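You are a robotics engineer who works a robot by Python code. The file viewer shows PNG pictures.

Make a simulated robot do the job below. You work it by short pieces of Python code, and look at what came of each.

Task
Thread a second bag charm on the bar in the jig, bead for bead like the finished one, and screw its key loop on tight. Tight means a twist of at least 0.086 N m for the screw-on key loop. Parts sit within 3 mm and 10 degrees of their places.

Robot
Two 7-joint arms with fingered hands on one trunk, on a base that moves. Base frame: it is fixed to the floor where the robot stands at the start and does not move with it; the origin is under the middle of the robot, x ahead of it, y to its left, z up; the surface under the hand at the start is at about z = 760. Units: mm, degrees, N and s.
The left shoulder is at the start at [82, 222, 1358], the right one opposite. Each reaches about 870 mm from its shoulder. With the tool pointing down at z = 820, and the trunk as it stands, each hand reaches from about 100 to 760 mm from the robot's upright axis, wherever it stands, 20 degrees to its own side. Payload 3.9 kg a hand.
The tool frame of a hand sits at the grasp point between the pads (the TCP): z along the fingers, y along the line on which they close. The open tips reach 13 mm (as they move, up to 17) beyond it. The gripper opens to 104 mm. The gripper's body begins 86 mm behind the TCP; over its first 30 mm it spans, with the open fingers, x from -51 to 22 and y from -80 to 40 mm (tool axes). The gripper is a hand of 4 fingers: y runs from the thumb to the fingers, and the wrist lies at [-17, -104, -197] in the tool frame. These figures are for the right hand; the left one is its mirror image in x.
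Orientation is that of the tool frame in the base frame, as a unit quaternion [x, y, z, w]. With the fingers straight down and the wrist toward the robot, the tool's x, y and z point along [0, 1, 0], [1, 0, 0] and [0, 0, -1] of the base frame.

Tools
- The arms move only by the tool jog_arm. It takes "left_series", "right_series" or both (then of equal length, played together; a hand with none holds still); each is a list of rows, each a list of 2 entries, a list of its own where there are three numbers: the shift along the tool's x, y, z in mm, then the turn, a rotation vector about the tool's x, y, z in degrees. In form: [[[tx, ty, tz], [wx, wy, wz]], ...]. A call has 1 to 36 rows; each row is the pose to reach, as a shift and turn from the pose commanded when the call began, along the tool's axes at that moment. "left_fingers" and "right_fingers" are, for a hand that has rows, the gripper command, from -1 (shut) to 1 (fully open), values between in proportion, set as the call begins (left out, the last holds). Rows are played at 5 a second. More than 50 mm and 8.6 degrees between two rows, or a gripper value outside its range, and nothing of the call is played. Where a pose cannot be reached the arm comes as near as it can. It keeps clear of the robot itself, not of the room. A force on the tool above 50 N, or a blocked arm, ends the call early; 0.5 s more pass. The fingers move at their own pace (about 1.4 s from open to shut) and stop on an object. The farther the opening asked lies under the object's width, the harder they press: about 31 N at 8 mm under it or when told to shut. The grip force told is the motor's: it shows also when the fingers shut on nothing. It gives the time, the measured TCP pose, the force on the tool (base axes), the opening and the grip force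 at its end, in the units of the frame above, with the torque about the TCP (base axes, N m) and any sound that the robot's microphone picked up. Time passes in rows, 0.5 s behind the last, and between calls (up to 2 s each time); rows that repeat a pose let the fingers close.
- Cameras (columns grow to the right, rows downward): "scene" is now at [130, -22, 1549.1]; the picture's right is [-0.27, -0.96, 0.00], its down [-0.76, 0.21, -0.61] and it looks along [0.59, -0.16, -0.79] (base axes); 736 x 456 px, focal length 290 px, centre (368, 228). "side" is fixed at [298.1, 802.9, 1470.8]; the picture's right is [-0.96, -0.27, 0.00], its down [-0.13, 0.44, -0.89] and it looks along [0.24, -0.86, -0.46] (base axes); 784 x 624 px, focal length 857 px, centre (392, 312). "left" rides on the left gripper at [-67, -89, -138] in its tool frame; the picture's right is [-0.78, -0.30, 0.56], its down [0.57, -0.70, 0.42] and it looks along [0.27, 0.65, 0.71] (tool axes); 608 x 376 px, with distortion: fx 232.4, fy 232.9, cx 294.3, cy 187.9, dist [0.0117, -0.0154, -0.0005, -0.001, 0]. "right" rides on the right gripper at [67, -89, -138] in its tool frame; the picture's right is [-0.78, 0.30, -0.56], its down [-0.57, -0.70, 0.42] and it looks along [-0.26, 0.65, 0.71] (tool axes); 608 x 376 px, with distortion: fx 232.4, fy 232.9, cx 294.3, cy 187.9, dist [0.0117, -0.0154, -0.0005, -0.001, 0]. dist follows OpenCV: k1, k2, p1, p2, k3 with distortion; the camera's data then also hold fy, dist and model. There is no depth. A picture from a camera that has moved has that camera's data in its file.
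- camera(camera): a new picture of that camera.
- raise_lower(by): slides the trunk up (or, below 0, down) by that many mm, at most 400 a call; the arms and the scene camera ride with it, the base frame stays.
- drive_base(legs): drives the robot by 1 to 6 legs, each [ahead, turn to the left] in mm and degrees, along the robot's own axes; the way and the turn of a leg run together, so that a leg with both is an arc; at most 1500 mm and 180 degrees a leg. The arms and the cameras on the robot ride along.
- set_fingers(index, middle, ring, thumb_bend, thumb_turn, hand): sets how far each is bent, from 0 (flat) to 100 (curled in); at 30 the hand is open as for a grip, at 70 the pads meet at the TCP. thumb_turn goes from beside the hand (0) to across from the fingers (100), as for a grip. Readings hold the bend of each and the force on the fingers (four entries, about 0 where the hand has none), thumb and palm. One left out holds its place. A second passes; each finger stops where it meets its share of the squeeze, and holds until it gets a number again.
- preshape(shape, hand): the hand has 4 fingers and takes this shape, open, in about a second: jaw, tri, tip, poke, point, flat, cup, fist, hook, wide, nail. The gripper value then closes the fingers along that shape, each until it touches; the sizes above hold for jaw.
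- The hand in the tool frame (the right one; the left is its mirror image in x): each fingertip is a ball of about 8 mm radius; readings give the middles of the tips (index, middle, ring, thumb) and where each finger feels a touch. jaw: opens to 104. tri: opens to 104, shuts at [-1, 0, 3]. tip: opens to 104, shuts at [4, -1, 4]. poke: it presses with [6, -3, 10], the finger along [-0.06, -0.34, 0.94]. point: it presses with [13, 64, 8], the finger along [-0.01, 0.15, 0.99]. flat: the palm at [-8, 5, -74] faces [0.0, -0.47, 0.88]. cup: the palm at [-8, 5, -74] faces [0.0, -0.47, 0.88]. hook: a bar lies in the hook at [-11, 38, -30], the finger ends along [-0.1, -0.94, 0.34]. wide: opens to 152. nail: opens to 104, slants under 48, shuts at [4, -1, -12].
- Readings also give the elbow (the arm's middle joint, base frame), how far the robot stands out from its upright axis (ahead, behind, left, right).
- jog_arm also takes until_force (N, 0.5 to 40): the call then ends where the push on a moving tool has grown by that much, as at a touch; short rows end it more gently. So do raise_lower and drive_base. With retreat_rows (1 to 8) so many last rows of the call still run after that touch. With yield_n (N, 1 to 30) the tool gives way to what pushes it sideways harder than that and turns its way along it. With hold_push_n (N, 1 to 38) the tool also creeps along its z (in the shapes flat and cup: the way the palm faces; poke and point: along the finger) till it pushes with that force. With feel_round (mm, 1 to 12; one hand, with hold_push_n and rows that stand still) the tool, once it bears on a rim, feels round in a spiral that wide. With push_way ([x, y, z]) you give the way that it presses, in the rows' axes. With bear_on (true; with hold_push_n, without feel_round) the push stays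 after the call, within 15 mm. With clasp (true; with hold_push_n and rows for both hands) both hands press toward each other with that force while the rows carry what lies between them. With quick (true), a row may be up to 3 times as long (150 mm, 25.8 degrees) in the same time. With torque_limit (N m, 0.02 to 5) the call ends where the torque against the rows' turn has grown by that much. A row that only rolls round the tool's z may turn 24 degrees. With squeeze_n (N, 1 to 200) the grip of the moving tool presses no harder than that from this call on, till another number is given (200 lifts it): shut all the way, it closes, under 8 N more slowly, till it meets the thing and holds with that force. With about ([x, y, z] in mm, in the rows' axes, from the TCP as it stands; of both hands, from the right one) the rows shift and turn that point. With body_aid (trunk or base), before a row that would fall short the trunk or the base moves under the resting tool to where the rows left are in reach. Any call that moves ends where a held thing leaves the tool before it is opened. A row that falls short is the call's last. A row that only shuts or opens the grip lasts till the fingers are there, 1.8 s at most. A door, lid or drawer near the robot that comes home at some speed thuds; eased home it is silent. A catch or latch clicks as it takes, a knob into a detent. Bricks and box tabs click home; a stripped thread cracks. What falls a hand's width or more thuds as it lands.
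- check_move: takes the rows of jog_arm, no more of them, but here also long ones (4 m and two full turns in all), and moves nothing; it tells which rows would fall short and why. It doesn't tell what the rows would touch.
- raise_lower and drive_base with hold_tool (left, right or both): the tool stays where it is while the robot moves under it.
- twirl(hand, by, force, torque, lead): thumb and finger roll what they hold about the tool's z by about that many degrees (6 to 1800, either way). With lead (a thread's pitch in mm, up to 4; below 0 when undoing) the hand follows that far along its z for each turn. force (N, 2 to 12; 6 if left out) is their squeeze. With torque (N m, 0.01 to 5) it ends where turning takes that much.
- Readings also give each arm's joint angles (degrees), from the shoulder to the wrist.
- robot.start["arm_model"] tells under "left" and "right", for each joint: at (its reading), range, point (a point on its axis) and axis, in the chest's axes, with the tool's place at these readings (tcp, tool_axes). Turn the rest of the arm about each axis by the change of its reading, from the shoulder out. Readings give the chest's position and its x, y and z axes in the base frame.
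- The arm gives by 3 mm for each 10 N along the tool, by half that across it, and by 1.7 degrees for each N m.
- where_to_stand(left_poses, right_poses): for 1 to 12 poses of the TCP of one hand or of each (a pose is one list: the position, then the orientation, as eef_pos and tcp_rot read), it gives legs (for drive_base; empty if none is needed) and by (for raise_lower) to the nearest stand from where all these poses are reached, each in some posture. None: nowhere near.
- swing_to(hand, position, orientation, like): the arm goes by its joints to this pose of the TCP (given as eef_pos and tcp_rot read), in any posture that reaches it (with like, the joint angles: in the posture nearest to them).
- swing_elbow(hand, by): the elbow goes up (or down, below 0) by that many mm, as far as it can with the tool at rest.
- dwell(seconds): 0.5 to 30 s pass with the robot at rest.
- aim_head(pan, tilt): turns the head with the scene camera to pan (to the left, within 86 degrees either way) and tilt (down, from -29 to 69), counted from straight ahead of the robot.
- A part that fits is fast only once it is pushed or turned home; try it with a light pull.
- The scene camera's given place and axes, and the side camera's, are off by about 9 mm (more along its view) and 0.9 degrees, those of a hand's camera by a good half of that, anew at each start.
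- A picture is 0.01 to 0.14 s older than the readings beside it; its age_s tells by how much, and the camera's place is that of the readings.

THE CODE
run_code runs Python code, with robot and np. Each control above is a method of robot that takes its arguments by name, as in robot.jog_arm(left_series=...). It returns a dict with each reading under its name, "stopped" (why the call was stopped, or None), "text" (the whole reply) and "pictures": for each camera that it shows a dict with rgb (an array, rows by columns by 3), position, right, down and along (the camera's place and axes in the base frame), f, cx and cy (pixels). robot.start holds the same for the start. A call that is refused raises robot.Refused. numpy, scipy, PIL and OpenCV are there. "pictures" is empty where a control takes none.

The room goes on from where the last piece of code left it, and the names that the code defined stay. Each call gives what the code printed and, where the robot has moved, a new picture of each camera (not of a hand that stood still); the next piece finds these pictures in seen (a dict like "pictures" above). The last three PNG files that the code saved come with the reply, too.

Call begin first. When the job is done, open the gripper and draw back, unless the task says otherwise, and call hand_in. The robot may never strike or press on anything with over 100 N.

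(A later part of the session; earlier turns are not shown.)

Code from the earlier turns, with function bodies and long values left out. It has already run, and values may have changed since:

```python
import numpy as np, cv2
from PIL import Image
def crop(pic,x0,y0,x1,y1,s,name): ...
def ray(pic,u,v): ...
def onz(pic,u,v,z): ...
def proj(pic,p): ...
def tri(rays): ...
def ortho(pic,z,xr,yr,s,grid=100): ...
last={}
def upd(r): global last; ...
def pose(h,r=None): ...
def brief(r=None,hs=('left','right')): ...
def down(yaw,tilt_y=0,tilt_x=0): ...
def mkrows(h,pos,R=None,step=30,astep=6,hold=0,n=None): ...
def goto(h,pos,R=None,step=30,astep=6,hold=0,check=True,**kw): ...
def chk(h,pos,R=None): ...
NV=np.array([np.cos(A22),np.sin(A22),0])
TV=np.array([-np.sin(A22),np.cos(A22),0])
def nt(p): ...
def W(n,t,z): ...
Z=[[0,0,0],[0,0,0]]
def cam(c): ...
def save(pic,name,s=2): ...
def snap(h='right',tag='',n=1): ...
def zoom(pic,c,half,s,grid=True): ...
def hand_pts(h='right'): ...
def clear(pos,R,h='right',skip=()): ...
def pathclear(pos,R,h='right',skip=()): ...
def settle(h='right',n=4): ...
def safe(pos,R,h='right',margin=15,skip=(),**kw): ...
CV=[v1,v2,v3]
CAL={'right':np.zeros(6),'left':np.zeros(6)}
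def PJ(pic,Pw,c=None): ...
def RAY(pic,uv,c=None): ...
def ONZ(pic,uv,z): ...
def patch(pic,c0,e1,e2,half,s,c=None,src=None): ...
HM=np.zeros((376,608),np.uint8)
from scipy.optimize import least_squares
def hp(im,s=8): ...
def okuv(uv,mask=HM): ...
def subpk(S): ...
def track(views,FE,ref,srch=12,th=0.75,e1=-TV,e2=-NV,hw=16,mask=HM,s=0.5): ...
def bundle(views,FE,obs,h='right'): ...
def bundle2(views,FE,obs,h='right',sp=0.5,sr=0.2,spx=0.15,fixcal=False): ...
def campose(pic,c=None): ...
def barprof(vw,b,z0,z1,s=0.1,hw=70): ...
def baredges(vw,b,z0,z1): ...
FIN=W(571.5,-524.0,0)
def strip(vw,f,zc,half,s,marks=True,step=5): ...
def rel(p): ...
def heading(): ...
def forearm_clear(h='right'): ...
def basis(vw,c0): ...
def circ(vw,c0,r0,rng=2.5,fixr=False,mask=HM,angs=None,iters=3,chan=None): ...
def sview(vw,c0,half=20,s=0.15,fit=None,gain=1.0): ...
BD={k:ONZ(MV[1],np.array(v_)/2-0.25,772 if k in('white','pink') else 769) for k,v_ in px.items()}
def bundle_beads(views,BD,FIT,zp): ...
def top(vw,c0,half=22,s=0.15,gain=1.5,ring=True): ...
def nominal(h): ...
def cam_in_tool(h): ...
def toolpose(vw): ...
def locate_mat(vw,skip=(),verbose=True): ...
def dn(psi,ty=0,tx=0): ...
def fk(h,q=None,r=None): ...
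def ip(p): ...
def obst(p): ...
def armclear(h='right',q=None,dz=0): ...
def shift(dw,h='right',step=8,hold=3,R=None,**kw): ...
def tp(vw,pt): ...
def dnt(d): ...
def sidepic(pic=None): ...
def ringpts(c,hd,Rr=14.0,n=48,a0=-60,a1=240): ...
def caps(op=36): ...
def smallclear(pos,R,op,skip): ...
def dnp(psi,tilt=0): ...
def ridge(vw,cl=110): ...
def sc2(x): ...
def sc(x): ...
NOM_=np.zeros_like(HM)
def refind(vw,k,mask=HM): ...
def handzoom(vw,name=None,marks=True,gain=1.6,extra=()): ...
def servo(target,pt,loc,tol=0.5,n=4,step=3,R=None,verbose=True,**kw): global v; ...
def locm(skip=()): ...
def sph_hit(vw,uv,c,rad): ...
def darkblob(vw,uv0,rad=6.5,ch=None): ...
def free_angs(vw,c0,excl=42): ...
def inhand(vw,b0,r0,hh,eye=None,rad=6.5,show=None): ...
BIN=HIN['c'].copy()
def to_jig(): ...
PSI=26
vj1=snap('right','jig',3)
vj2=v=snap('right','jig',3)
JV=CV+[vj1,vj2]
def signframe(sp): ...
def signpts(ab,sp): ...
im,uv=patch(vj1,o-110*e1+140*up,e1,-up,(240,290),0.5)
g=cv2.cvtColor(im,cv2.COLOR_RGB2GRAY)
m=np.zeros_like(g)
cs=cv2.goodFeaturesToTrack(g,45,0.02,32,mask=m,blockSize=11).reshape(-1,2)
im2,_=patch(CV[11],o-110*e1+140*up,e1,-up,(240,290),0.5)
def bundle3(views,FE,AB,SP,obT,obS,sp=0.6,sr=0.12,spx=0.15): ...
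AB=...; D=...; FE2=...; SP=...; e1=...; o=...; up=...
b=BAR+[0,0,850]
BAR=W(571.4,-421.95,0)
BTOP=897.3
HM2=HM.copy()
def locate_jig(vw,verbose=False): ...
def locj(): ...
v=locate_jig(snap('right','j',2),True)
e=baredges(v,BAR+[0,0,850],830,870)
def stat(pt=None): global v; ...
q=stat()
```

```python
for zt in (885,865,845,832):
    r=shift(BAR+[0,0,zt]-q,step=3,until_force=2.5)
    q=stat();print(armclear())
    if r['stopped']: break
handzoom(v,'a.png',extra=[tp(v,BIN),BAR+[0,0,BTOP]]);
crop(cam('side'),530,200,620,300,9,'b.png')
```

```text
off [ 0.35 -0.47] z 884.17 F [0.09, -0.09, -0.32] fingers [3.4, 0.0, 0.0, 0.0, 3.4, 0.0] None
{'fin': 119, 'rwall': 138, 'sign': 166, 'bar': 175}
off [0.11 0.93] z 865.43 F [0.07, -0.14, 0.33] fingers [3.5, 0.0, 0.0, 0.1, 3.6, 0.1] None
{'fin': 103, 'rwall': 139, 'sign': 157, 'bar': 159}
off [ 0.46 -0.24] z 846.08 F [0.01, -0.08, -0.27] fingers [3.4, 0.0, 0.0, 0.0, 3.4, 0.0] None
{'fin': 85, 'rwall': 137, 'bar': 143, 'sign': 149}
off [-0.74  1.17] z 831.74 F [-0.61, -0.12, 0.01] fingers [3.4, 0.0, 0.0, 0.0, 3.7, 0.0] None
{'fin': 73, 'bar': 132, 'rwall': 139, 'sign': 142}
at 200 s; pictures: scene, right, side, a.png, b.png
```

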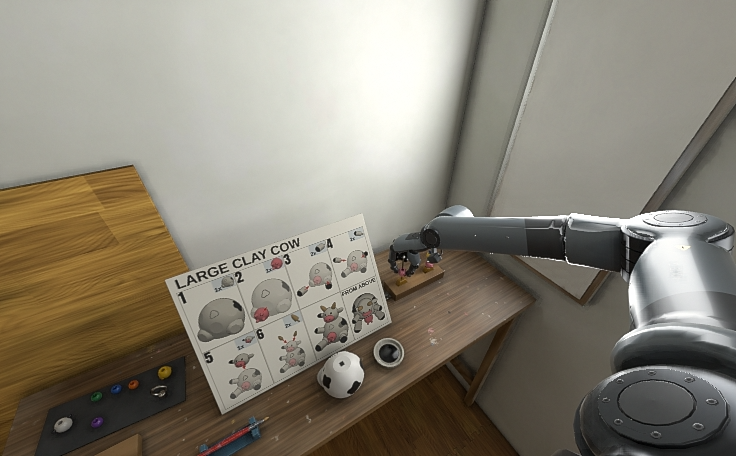

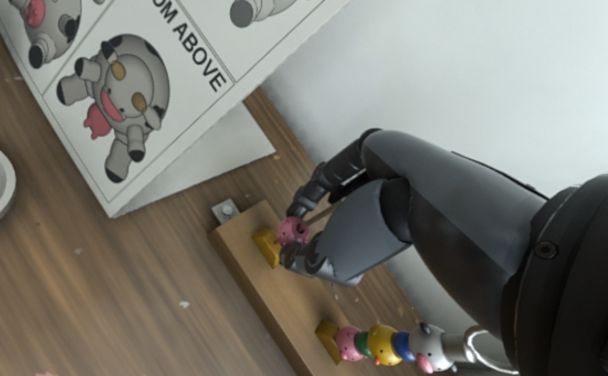

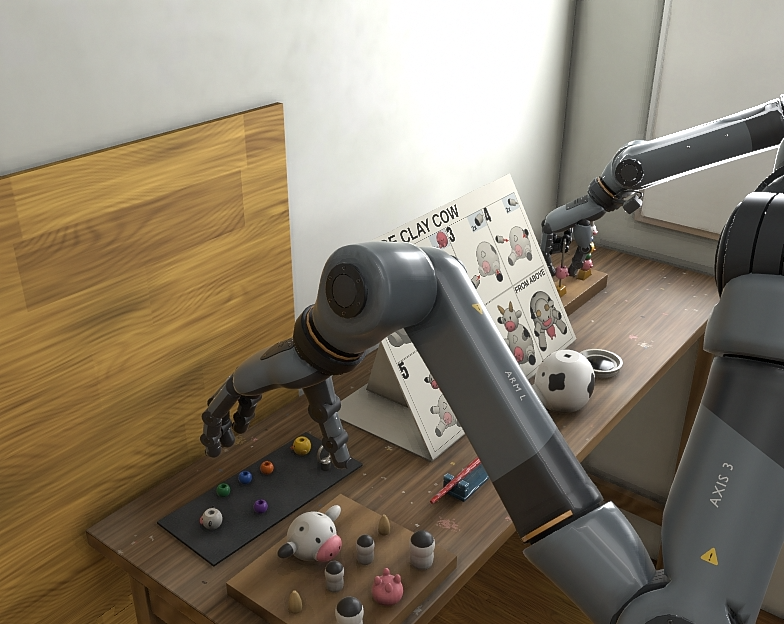

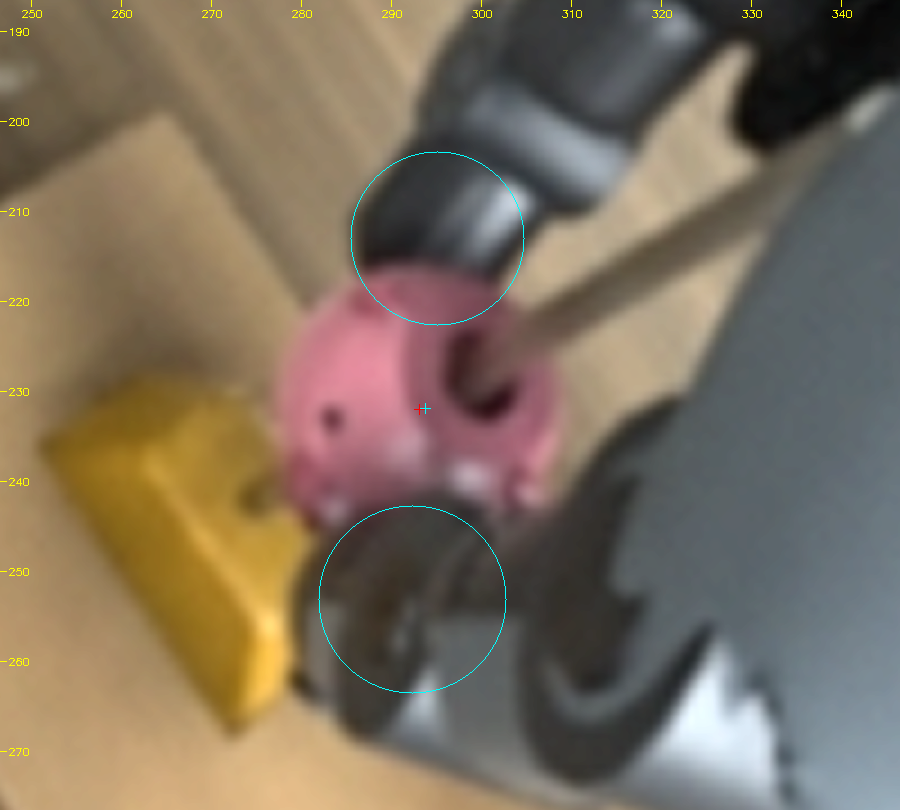

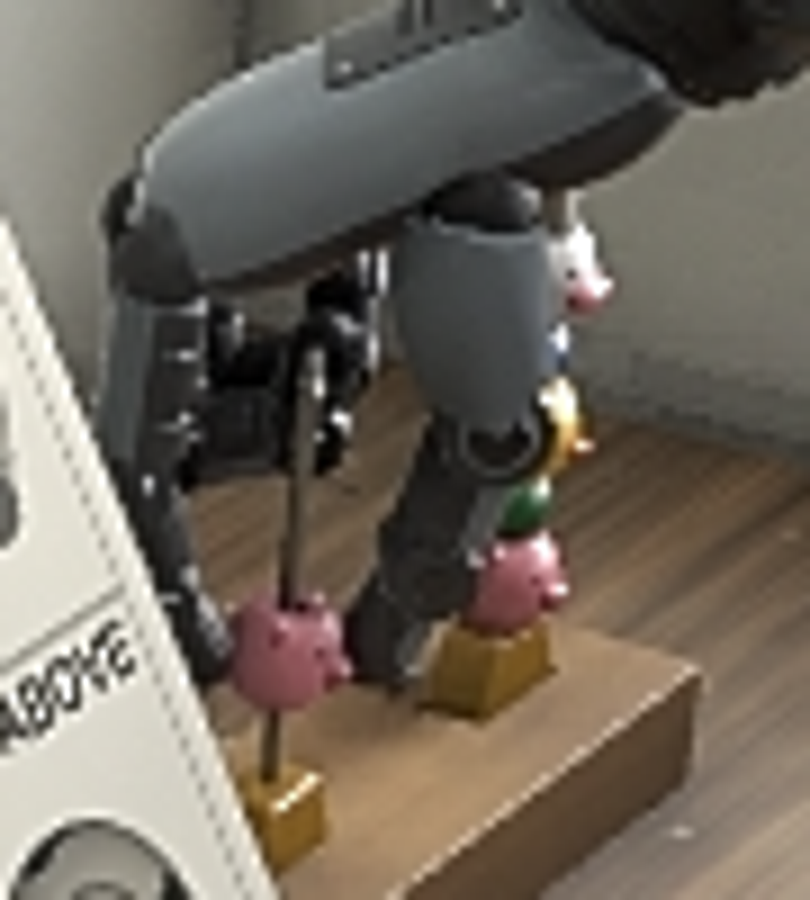

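```python
for zt in (821,815,811):
    r=shift(BAR+[0,0,zt]-q,step=2,until_force=2)
    q=stat();print(armclear(),last.get('right_touch'))
    if r['stopped']: break
handzoom(v,'a.png',extra=[tp(v,BIN),BAR+[0,0,BTOP]]);
crop(cam('side'),530,200,620,300,9,'b.png')
```

```text
off [-1.01 -0.64] z 821.53 F [0.17, -0.07, -0.09] fingers [3.5, 0.1, 0.0, 0.0, 3.3, 0.0] None
{'fin': 65, 'bar': 124, 'rwall': 138, 'sign': 138} [[8.0, 9.6, 4.3], None, None, [-0.4, -11.4, 3.1]]
off [ 0.61 -0.39] z 814.39 F [-0.1, 0.02, -0.18] fingers [3.5, 0.1, 0.1, 0.1, 3.4, 0.1] None
{'fin': 59, 'bar': 117, 'sign': 134, 'rwall': 137} [[7.9, 10.2, 3.8], None, None, [-0.3, -11.9, 3.2]]
off [0.25 0.28] z 811.92 F [0.1, -0.56, -0.18] fingers [3.4, 0.0, 0.0, 0.1, 3.5, 0.1] None
{'fin': 57, 'bar': 115, 'sign': 133, 'rwall': 138} [[7.6, 10.2, 4.2], None, None, [-0.4, -12.1, 3.1]]
at 205 s; pictures: scene, right, side, a.png, b.png
```

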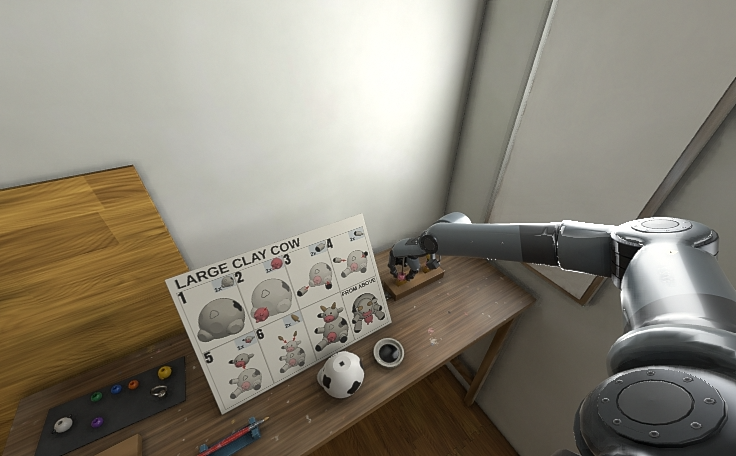

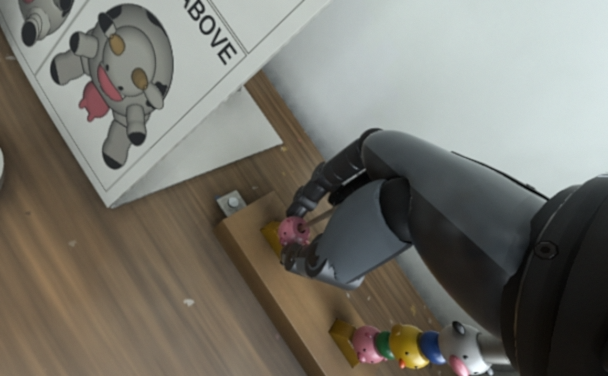

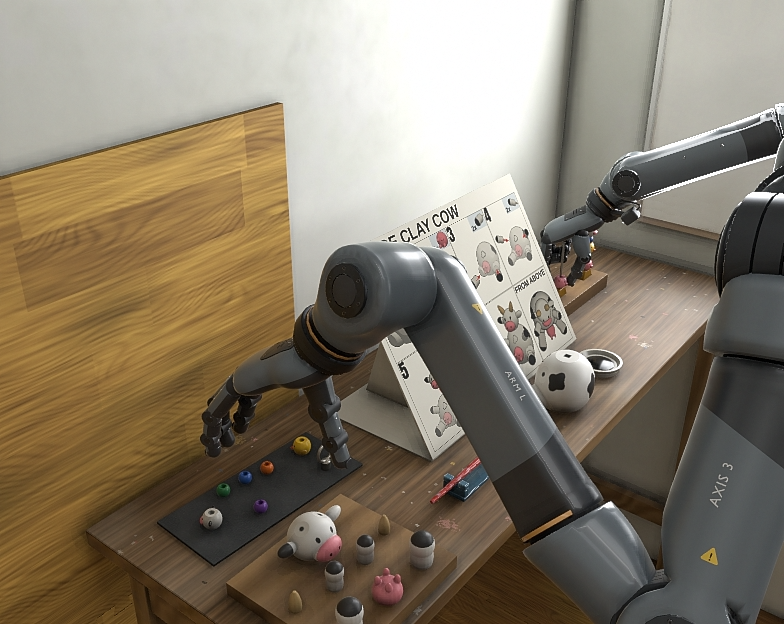

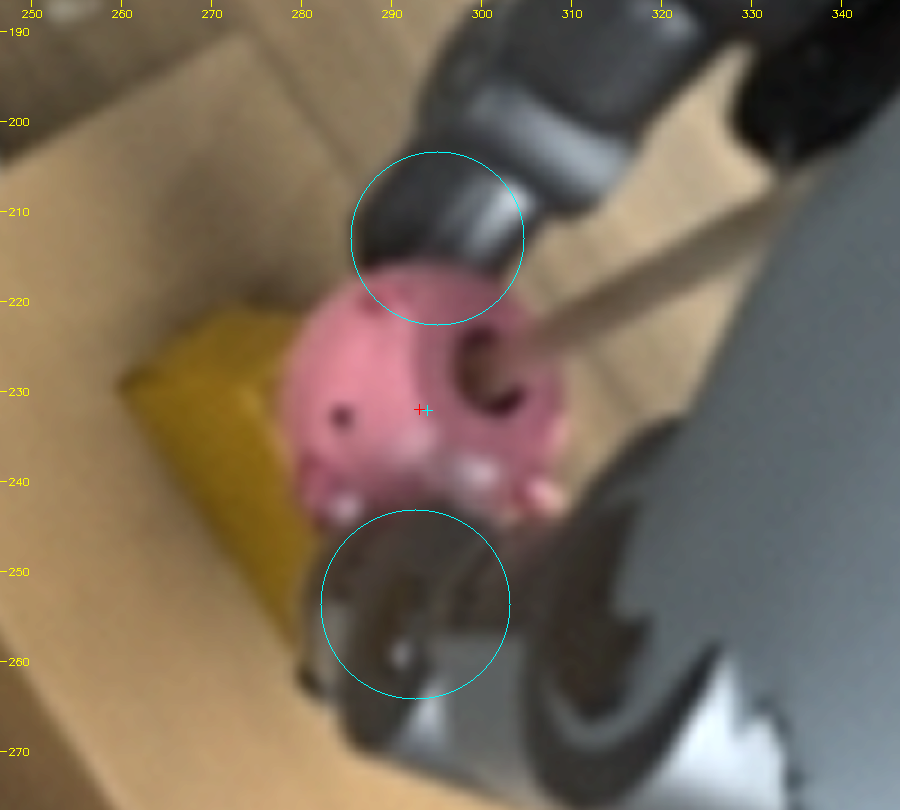

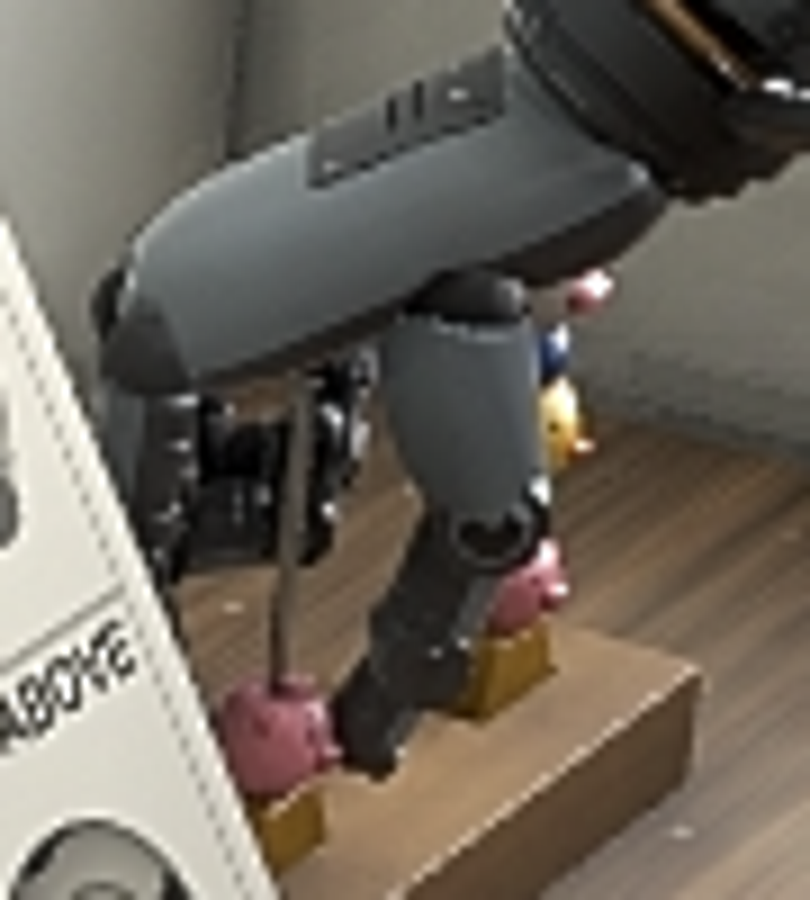

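```python
def release_and_rise(g,ztop=935):
    global v
    r=upd(robot.jog_arm(right_series=[Z]*5,right_fingers=g))
    v=locj();q=tp(v,BIN);print('open',last['right_opening'],last['right_finger forces'],dnt(q-BAR))
    vo=v
    r=shift(BAR+[0,0,ztop]-q,step=5,until_force=3);
    v=locj();print(dnt(tp(v,BIN)-BAR))
    return vo
vo=release_and_rise(-0.42)
safe(W(490,-470,930),dn(-10),step=15,astep=5)
safe(W(490,-520,880),dn(-20),step=15,astep=5,hold=3)
v=locate_jig(snap('right','look',3),True);print(armclear())
def front(vw,b,zc,half=(110,150),s=0.15):
    return patch(vw,np.array([b[0],b[1],zc]),-TV,np.array([0,0,-1.]),half,s)[0]
FIN=W(571.5,-523.3,0)
Image.fromarray(np.hstack([sview(v,BAR+[0,0,811],20,0.08),sview(v,FIN+[0,0,811],20,0.08),top(v,BAR+[0,0,814.5],20,0.08,1.1),top(v,FIN+[0,0,814.5],20,0.08,1.1)])).save('a.png')
save(v,'b.png')
```

```text
open 27.5 [0.0, 0.0, 0.0, 0.1, 0.0, 0.1] [  0.18   0.57 811.97]
[  2.17  -0.79 933.44]
!! goto right err [0.85 0.53 2.4 ] 0.52 None
Traceback (most recent call last):
  File "code50", line 12, in <module>
    safe(W(490,-520,880),dn(-20),step=15,astep=5,hold=3)
    ~~~~^^^^^^^^^^^^^^^^^^^^^^^^^^^^^^^^^^^^^^^^^^^^^^^^
  File "code11", line 40, in safe
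    assert min(c.values())>=margin,c
           ^^^^^^^^^^^^^^^^^^^^^^^
AssertionError: {'fin': -3, 'bar': 65, 'table': 104}
at 215 s; pictures: scene, right, side
```

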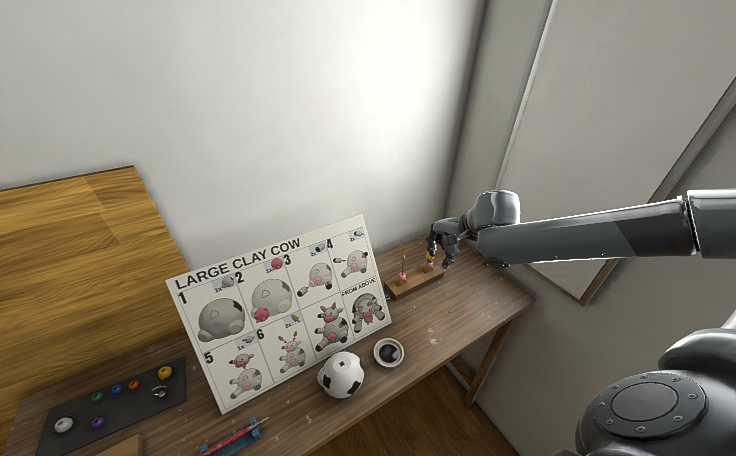

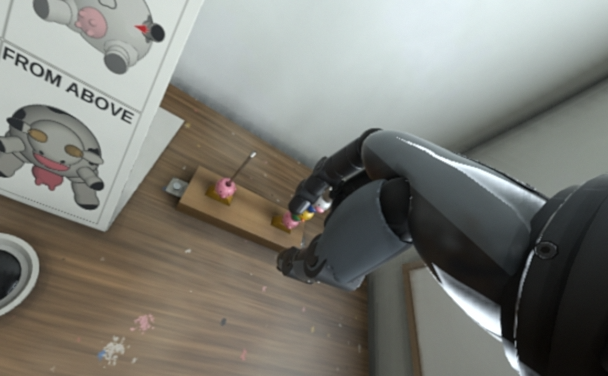

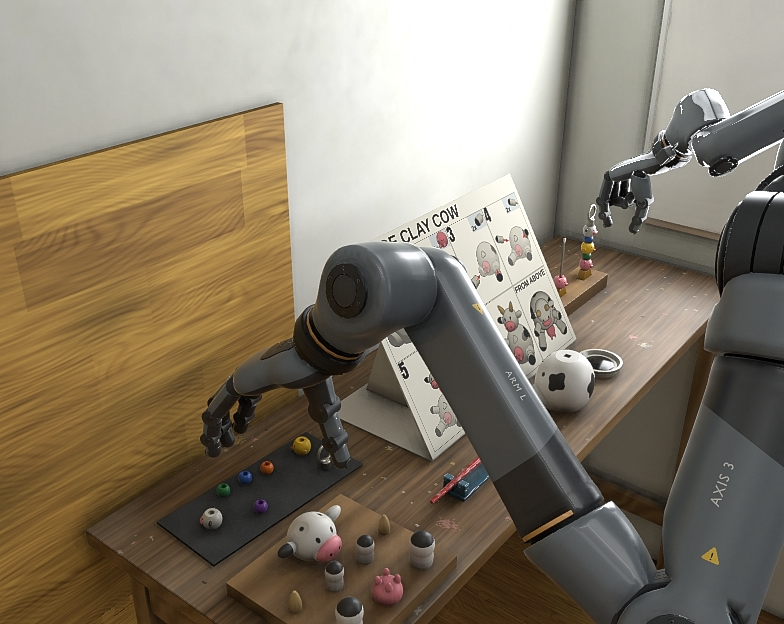

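```python
FIN=W(571.5,-523.3,0)
def look():
    global v
    safe(W(455,-480,920),dn(-10),step=15,astep=5)
    safe(W(465,-540,830),dn(-20),step=15,astep=5,hold=3)
    v=locate_jig(snap('right','look',4),True);print(armclear());return v
vl=look()
Image.fromarray(np.vstack([np.hstack([sview(v,BAR+[0,0,811],20,0.08),sview(v,FIN+[0,0,811],20,0.08)]),np.hstack([top(v,BAR+[0,0,814.5],20,0.08,1.1),top(v,FIN+[0,0,814.5],20,0.08,1.1)])])).save('a.png')
save(v,'b.png')
```

```text
jig 16 0 [-0.11  0.75 -0.56 -0.08  0.06  0.01] med 0.06688563644237888
{'rwall': 128, 'fin': 165, 'table': 184, 'bar': 215}
at 218 s; pictures: scene, right, side, a.png, b.png
```

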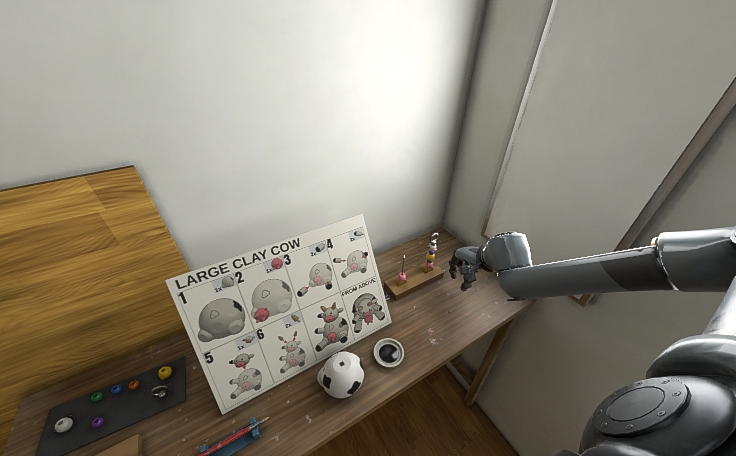

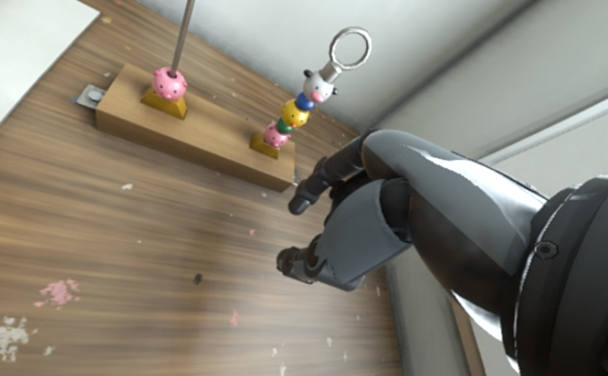

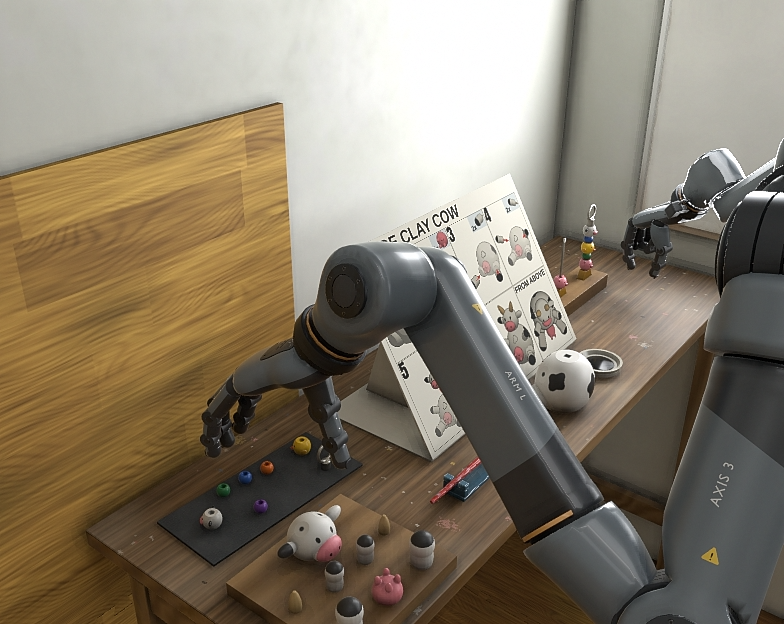

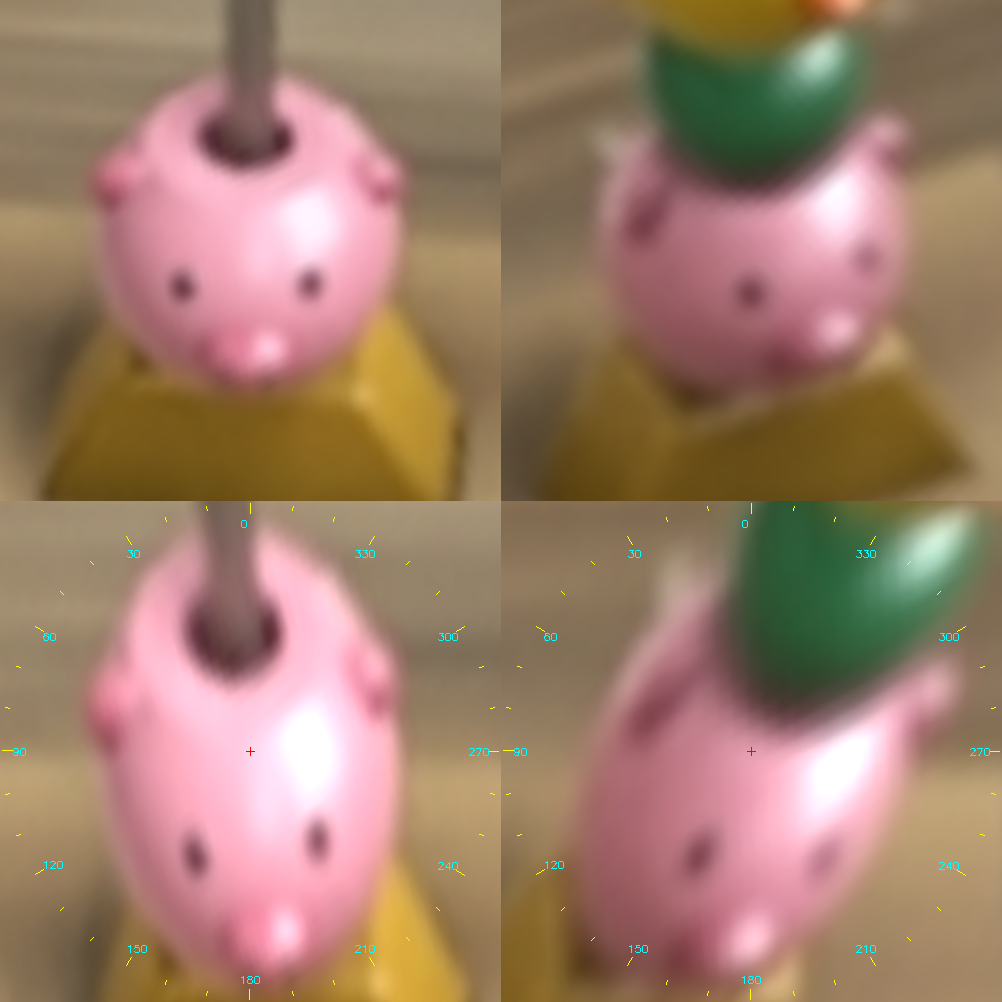

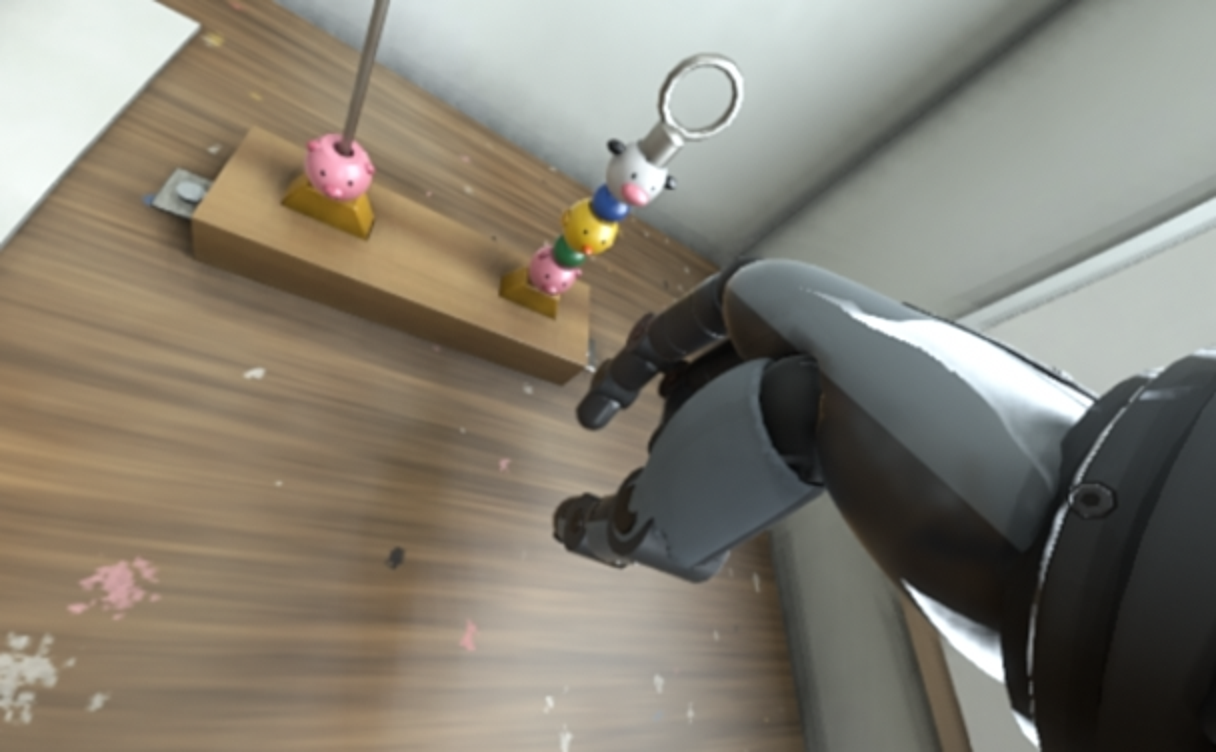

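```python
def eyes(vw,c,face0,rad=12.1,half=26.6,up=3.5,which=(-1,1),r_=2.5):
    out=[]
    for sg in which:
        a=np.radians(face0+sg*half);rr=np.sqrt(rad**2-up**2)
        uv,_=darkblob(vw,PJ(vw,c+W(rr*np.cos(a),rr*np.sin(a),up)),r_)
        q=dnt(sph_hit(vw,uv,c,rad)-c);out.append((round(float(np.degrees(np.arctan2(q[1],q[0]))%360-sg*half),1),round(float(q[2]),1)))
    return out
def centre(vw,c0,r0,angs=None,z=None):
    f=circ(vw,c0,r0,2,mask=NOM_,angs=angs);p=ONZ(vw,f['uv'],c0[2]);return p,f
for nm,b,vs in (('new',BAR,[vl]),('fin',FIN,[vl,CV[1],CV[6]])):
    for vw in vs:
        p,f=centre(vw,b+[0,0,811],12.3,angs=np.r_[np.arange(-30,60,2.),np.arange(120,210,2.)])
        print(nm,dnt(p-b),round(f['r'],2),f['n'],eyes(vw,p,182))
p,f=centre(vo,BAR+[0,0,811],12.3);print('vo',dnt(p-BAR),f['r'],f['n'],eyes(vo,p,184))
handzoom(vo,'a.png');
```

```text
new [  1.94   0.7  811.  ] 12.34 56 [(187.7, 3.8), (185.8, 4.0)]
fin [  2.17  -0.65 811.  ] 12.03 47 [(181.4, 3.2), (203.8, -2.6)]
fin [ -0.51   0.08 811.  ] 11.53 42 [(177.5, 5.0), (207.9, -2.3)]
fin [  1.54  -1.38 811.  ] 12.33 33 [(176.1, 1.8), (197.2, -2.3)]
vo [  0.78  -0.27 811.  ] 12.689052632439736 40 [(186.6, 4.0), (206.6, -3.2)]
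at 218 s; pictures: a.png
```

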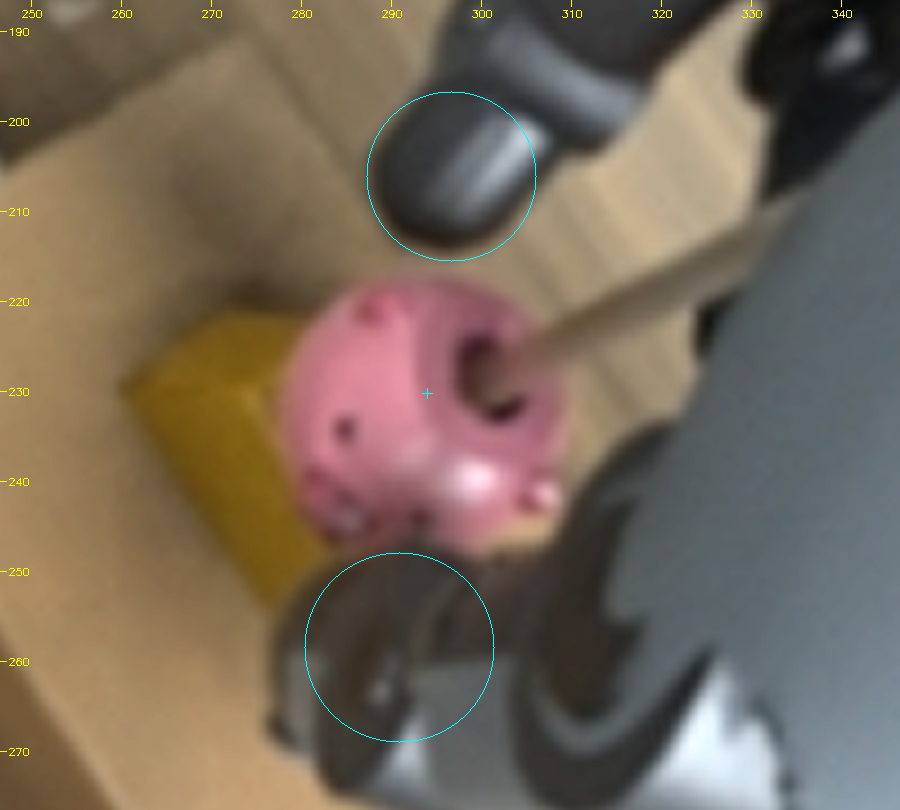

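```python
def over_bar(psi,pt,z):
    global v
    R=dn(psi)
    p,_=pose('right')
    if nt(p)[0]<520:
        safe(W(460,-470,945),dn(min(psi,10)),step=15,astep=5)
        safe(W(525,-425,945),R,step=15,astep=5)
    safe(BAR+[0,0,z]-R.apply(pt),R,step=10,astep=5,hold=3,margin=10)
    v=locj();return tp(v,pt)
PG=np.array([3.8,-1.3,5.6])
q=over_bar(30,PG,935)
for zt in (905,870,835,820,812.6):
    r=shift(BAR+[0,0,zt]-q,step=5 if zt>830 else 2.5,until_force=2.5)
    q=stat(PG)
    if r['stopped']: break
p,f=centre(v,BAR+[0,0,812.2],12.3);print(dnt(p-BAR),eyes(v,p,186,which=(-1,)),dnt(q-p))
handzoom(v,'a.png',extra=[p]);
```

```text
!! goto right err [0.86 3.06 3.2 ] 0.3 None
off [-0.43 -1.52] z 903.68 F [-0.27, -0.13, 0.04] fingers [0.0, 0.0, 0.0, 0.0, 0.0, 0.0] None
off [ 0.32 -0.55] z 870.39 F [0.17, 0.15, -0.42] fingers [0.0, 0.0, 0.0, 0.0, 0.1, 0.1] None
off [-1.58  0.17] z 833.41 F [0.0, 0.14, -0.33] fingers [0.0, 0.0, 0.0, 0.1, 0.0, 0.0] None
off [1.53 0.27] z 821.03 F [0.29, -0.09, -0.13] fingers [0.0, 0.0, 0.0, 0.0, 0.1, 0.0] None
off [ 0.37 -0.14] z 812.49 F [0.09, -0.32, -0.57] fingers [0.1, 0.1, 0.0, 0.0, 0.0, 0.0] None
[  0.02   0.13 812.2 ] [(187.7, 4.2)] [ 0.35 -0.28  0.29]
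at 234 s; pictures: scene, right, side, a.png
```

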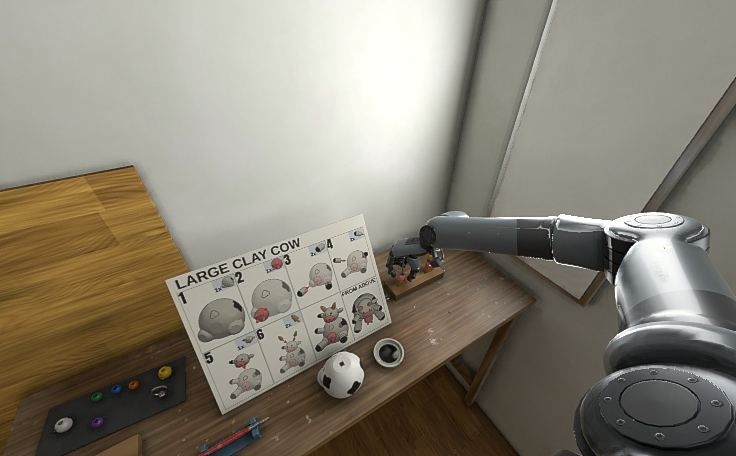

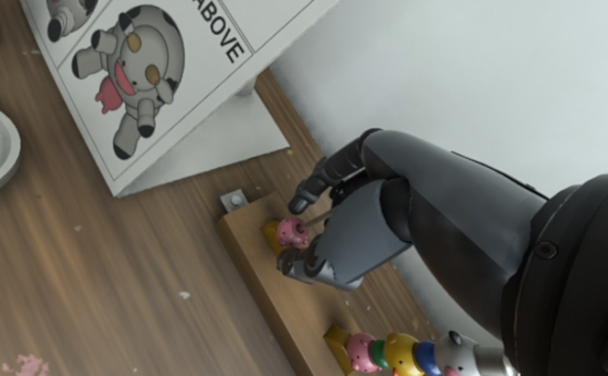

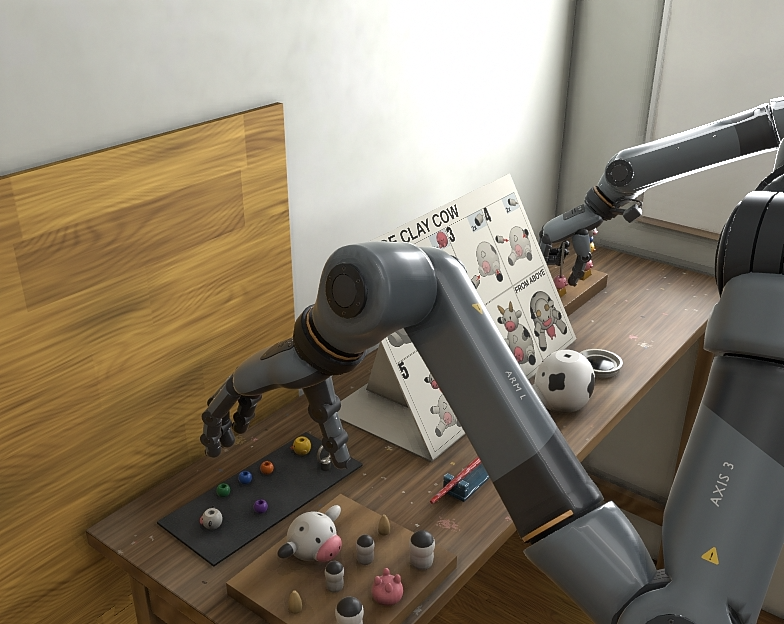

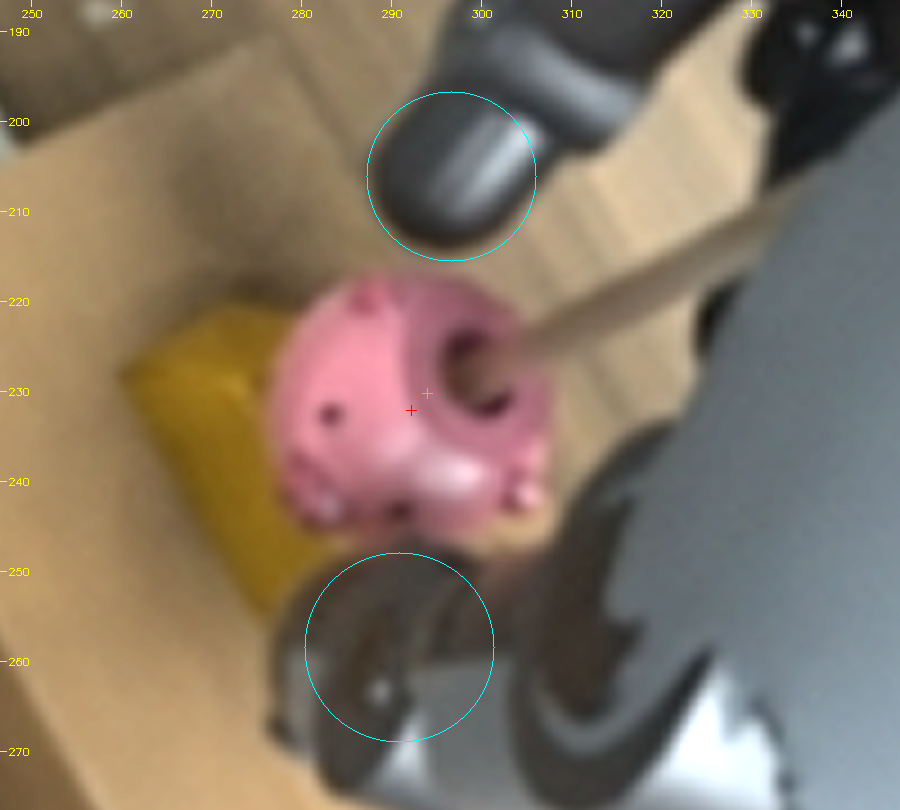

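```python
def turn_about(pt,deg,dw=np.zeros(3),step=2.5,hold=3,**kw):
    p0,Ra=pose('right');n=max(1,int(np.ceil(abs(deg)/step)));ax=Ra.inv().apply([0,0,1.]);d=Ra.inv().apply(dw)
    rows=[[list(map(float,d*(i+1)/n)),list(map(float,ax*deg*(i+1)/n))] for i in range(n)];rows+=[rows[-1]]*hold
    r=upd(robot.jog_arm(right_series=rows,about=list(map(float,pt)),**kw))
    if r['stopped']: print('STOP',r['stopped'])
    return r
def facenow(zc,r0=12.3,closed=True,**kw):
    global v
    v=locj();c0=BAR+[0,0,zc]
    p,f=centre(v,c0,r0,angs=free_angs(v,c0) if closed else None);e=eyes(v,p,183,which=(-1,),**kw)
    print('centre',dnt(p-BAR),'r',round(f['r'],2),f['n'],'face',e,'F',last.get('right_mean force'),last['right_finger forces']);return e[0][0],p
r=upd(robot.jog_arm(right_series=[Z]*8,right_fingers=-1,squeeze_n=3))
a,p=facenow(812.2)
turn_about(PG,180-a)
a,p=facenow(812.2);va_=v
r=upd(robot.jog_arm(right_series=[Z]*5,right_fingers=-0.42))
a,p=facenow(812.2,closed=False)
Image.fromarray(np.hstack([handzoom(va_,gain=1.2),handzoom(v,gain=1.2)])).save('a.png')
```

```text
centre [  0.71   0.16 812.2 ] r 12.15 53 face [(193.4, 4.3)] F [-0.07, -0.24, -0.12] [3.1, 0.0, 0.0, 0.0, 3.1, 0.0]
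centre [  0.92  -0.77 812.2 ] r 12.32 43 face [(180.1, 3.9)] F [0.24, 0.28, 0.39] [3.2, 0.0, 0.0, 0.0, 3.1, 0.1]
centre [  0.25  -0.57 812.2 ] r 12.3 36 face [(180.0, 3.9)] F [-0.1, -0.03, 0.26] [0.0, 0.0, 0.0, 0.1, 0.0, 0.1]
at 240 s; pictures: scene, right, side, a.png
```

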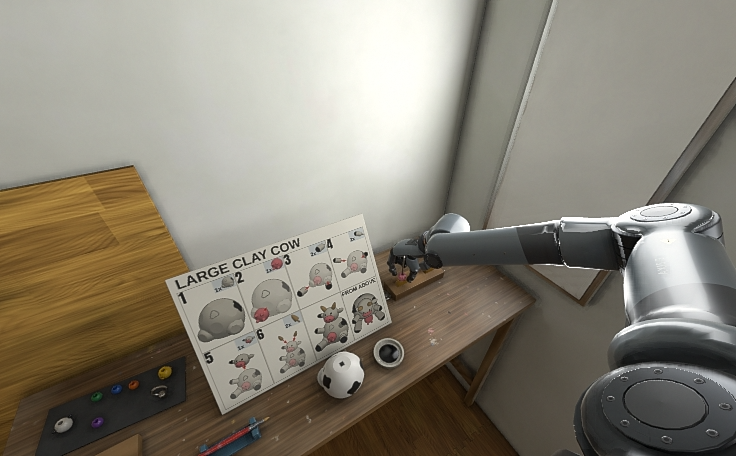

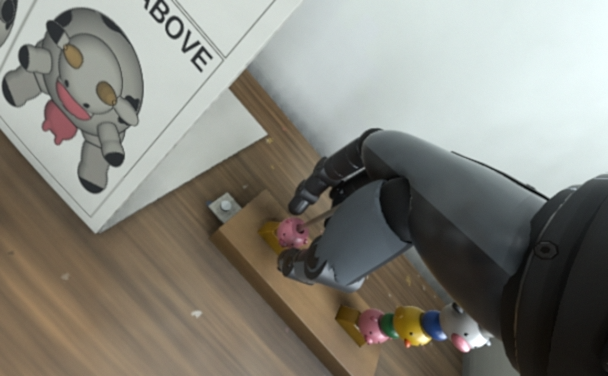

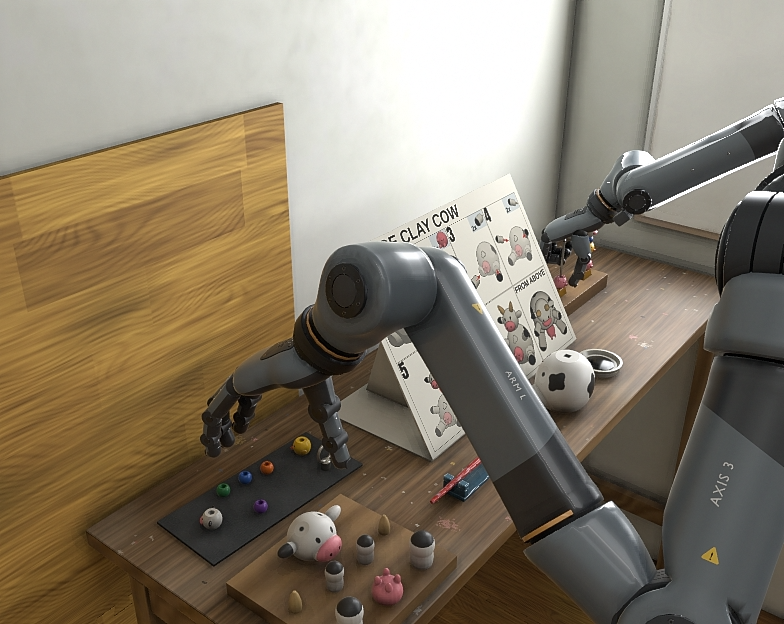

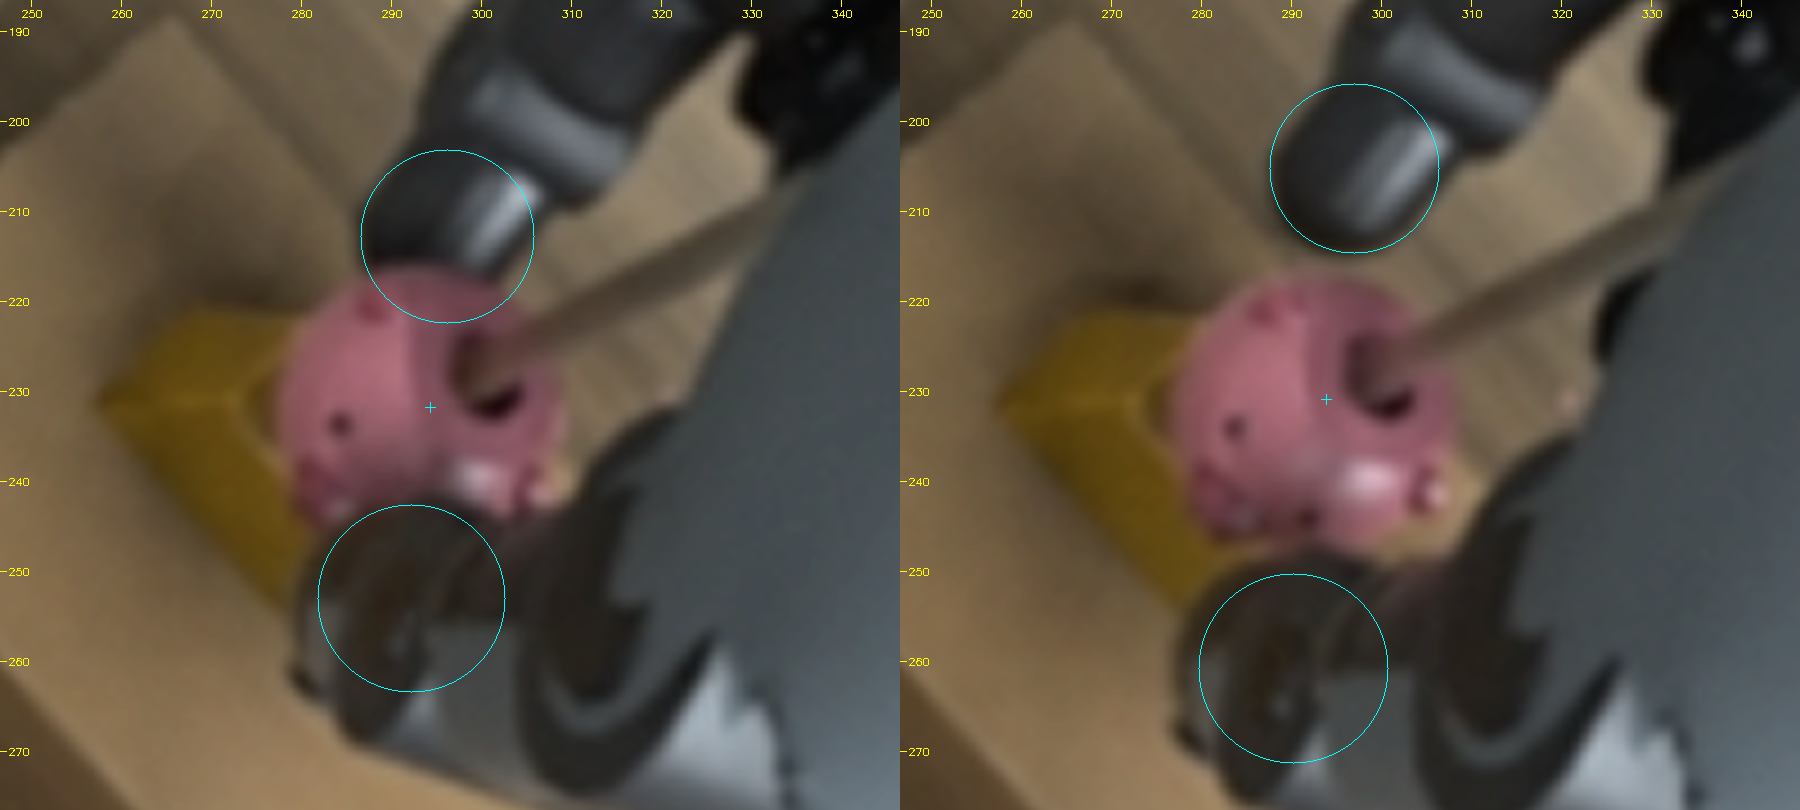

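```python
def rise(pt,ztop=937):
    global v
    q=tp(v,pt);r=shift(BAR+[0,0,ztop]-q,step=5,until_force=3)
    v=locj();print('risen',dnt(tp(v,pt)-BAR));assert not r['stopped']
def to_mat(hd=20):
    safe(W(490,-425,950),dn(5),step=15,astep=5,margin=10)
    safe(rel([480,-200,955]),down(heading()-10),step=20,astep=5,hold=1)
    e=last['right_elbow'][2]
    if e>1180: upd(robot.swing_elbow(hand='right',by=1150-e))
    print('travel',armclear(),last['right_joint angles'],nt(np.array(last['right_elbow'])))
    r=upd(robot.drive_base(legs=[[0,hd-heading()]]))
    if r['stopped']: print('STOP',r['stopped'])
    print(last['robot x, y, heading'],nt(pose('right')[0]),armclear())
def hover(k,psi,pt,g,h=45,tilt=0):
    global v
    R=dnp(psi,tilt);tgt=BD[k]
    print(k,smallclear(tgt-R.apply(pt),R,(g+1)*50,[k]),{a:round(x) for a,x in clear(tgt-R.apply(pt),R).items() if x<60},robot.check_move(right_series=mkrows('right',tgt-R.apply(pt),R,60,12))['text'][:22])
    safe(tgt-R.apply(pt)+[0,0,110],R,step=18,astep=5,margin=10,right_fingers=g)
    safe(tgt-R.apply(pt)+[0,0,h],R,step=12,astep=5,hold=3,margin=10)
    v=locm()();p=refind(v,k,NOM_);print(dnt(tp(v,pt)-tgt),armclear(dz=-h),last['right_joint angles'],last['right_opening'])
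    return p
rise(PG);to_mat()
upd(robot.aim_head(pan=-15,tilt=45))
PS=np.array([3.6,-1.1,8.9])
p=hover('green',10,PS,-0.5)
```

```text
risen [ -0.44  -0.27 937.76]
!! goto right err [-1.31  2.41 -1.6 ] 0.61 None
!! goto right err [2.19 0.16 2.8 ] 0.46 None
travel {'rwall': 156, 'cow': 233, 'sign': 249, 'back': 305} [30.4, 77.1, -50.1, 140.8, 31.1, -78.7, 84.7] [ 149.21 -499.58 1163.2 ]
[1.3, 5.1, 19.3] [494.03 170.16 956.1 ] {'sign': 174, 'back': 225, 'cow': 227, 'bar': 258}
green {'blue': 14.6, 'purple': 18.8} {'table': 1, 'back': 15} every row is in reach

!! goto right err [3.02 1.11 1.6 ] 0.23 None
green moved [-0.04  0.13  0.  ] r 8.62 n 61
[ 0.78  2.12 45.79] {'board': 61, 'cowhead': 66, 'sign': 78, 'cow': 107} [48.5, 38.6, -62.8, 76.0, 25.3, -70.4, 87.0] 26.5
at 260 s; pictures: scene, right, left, side
```

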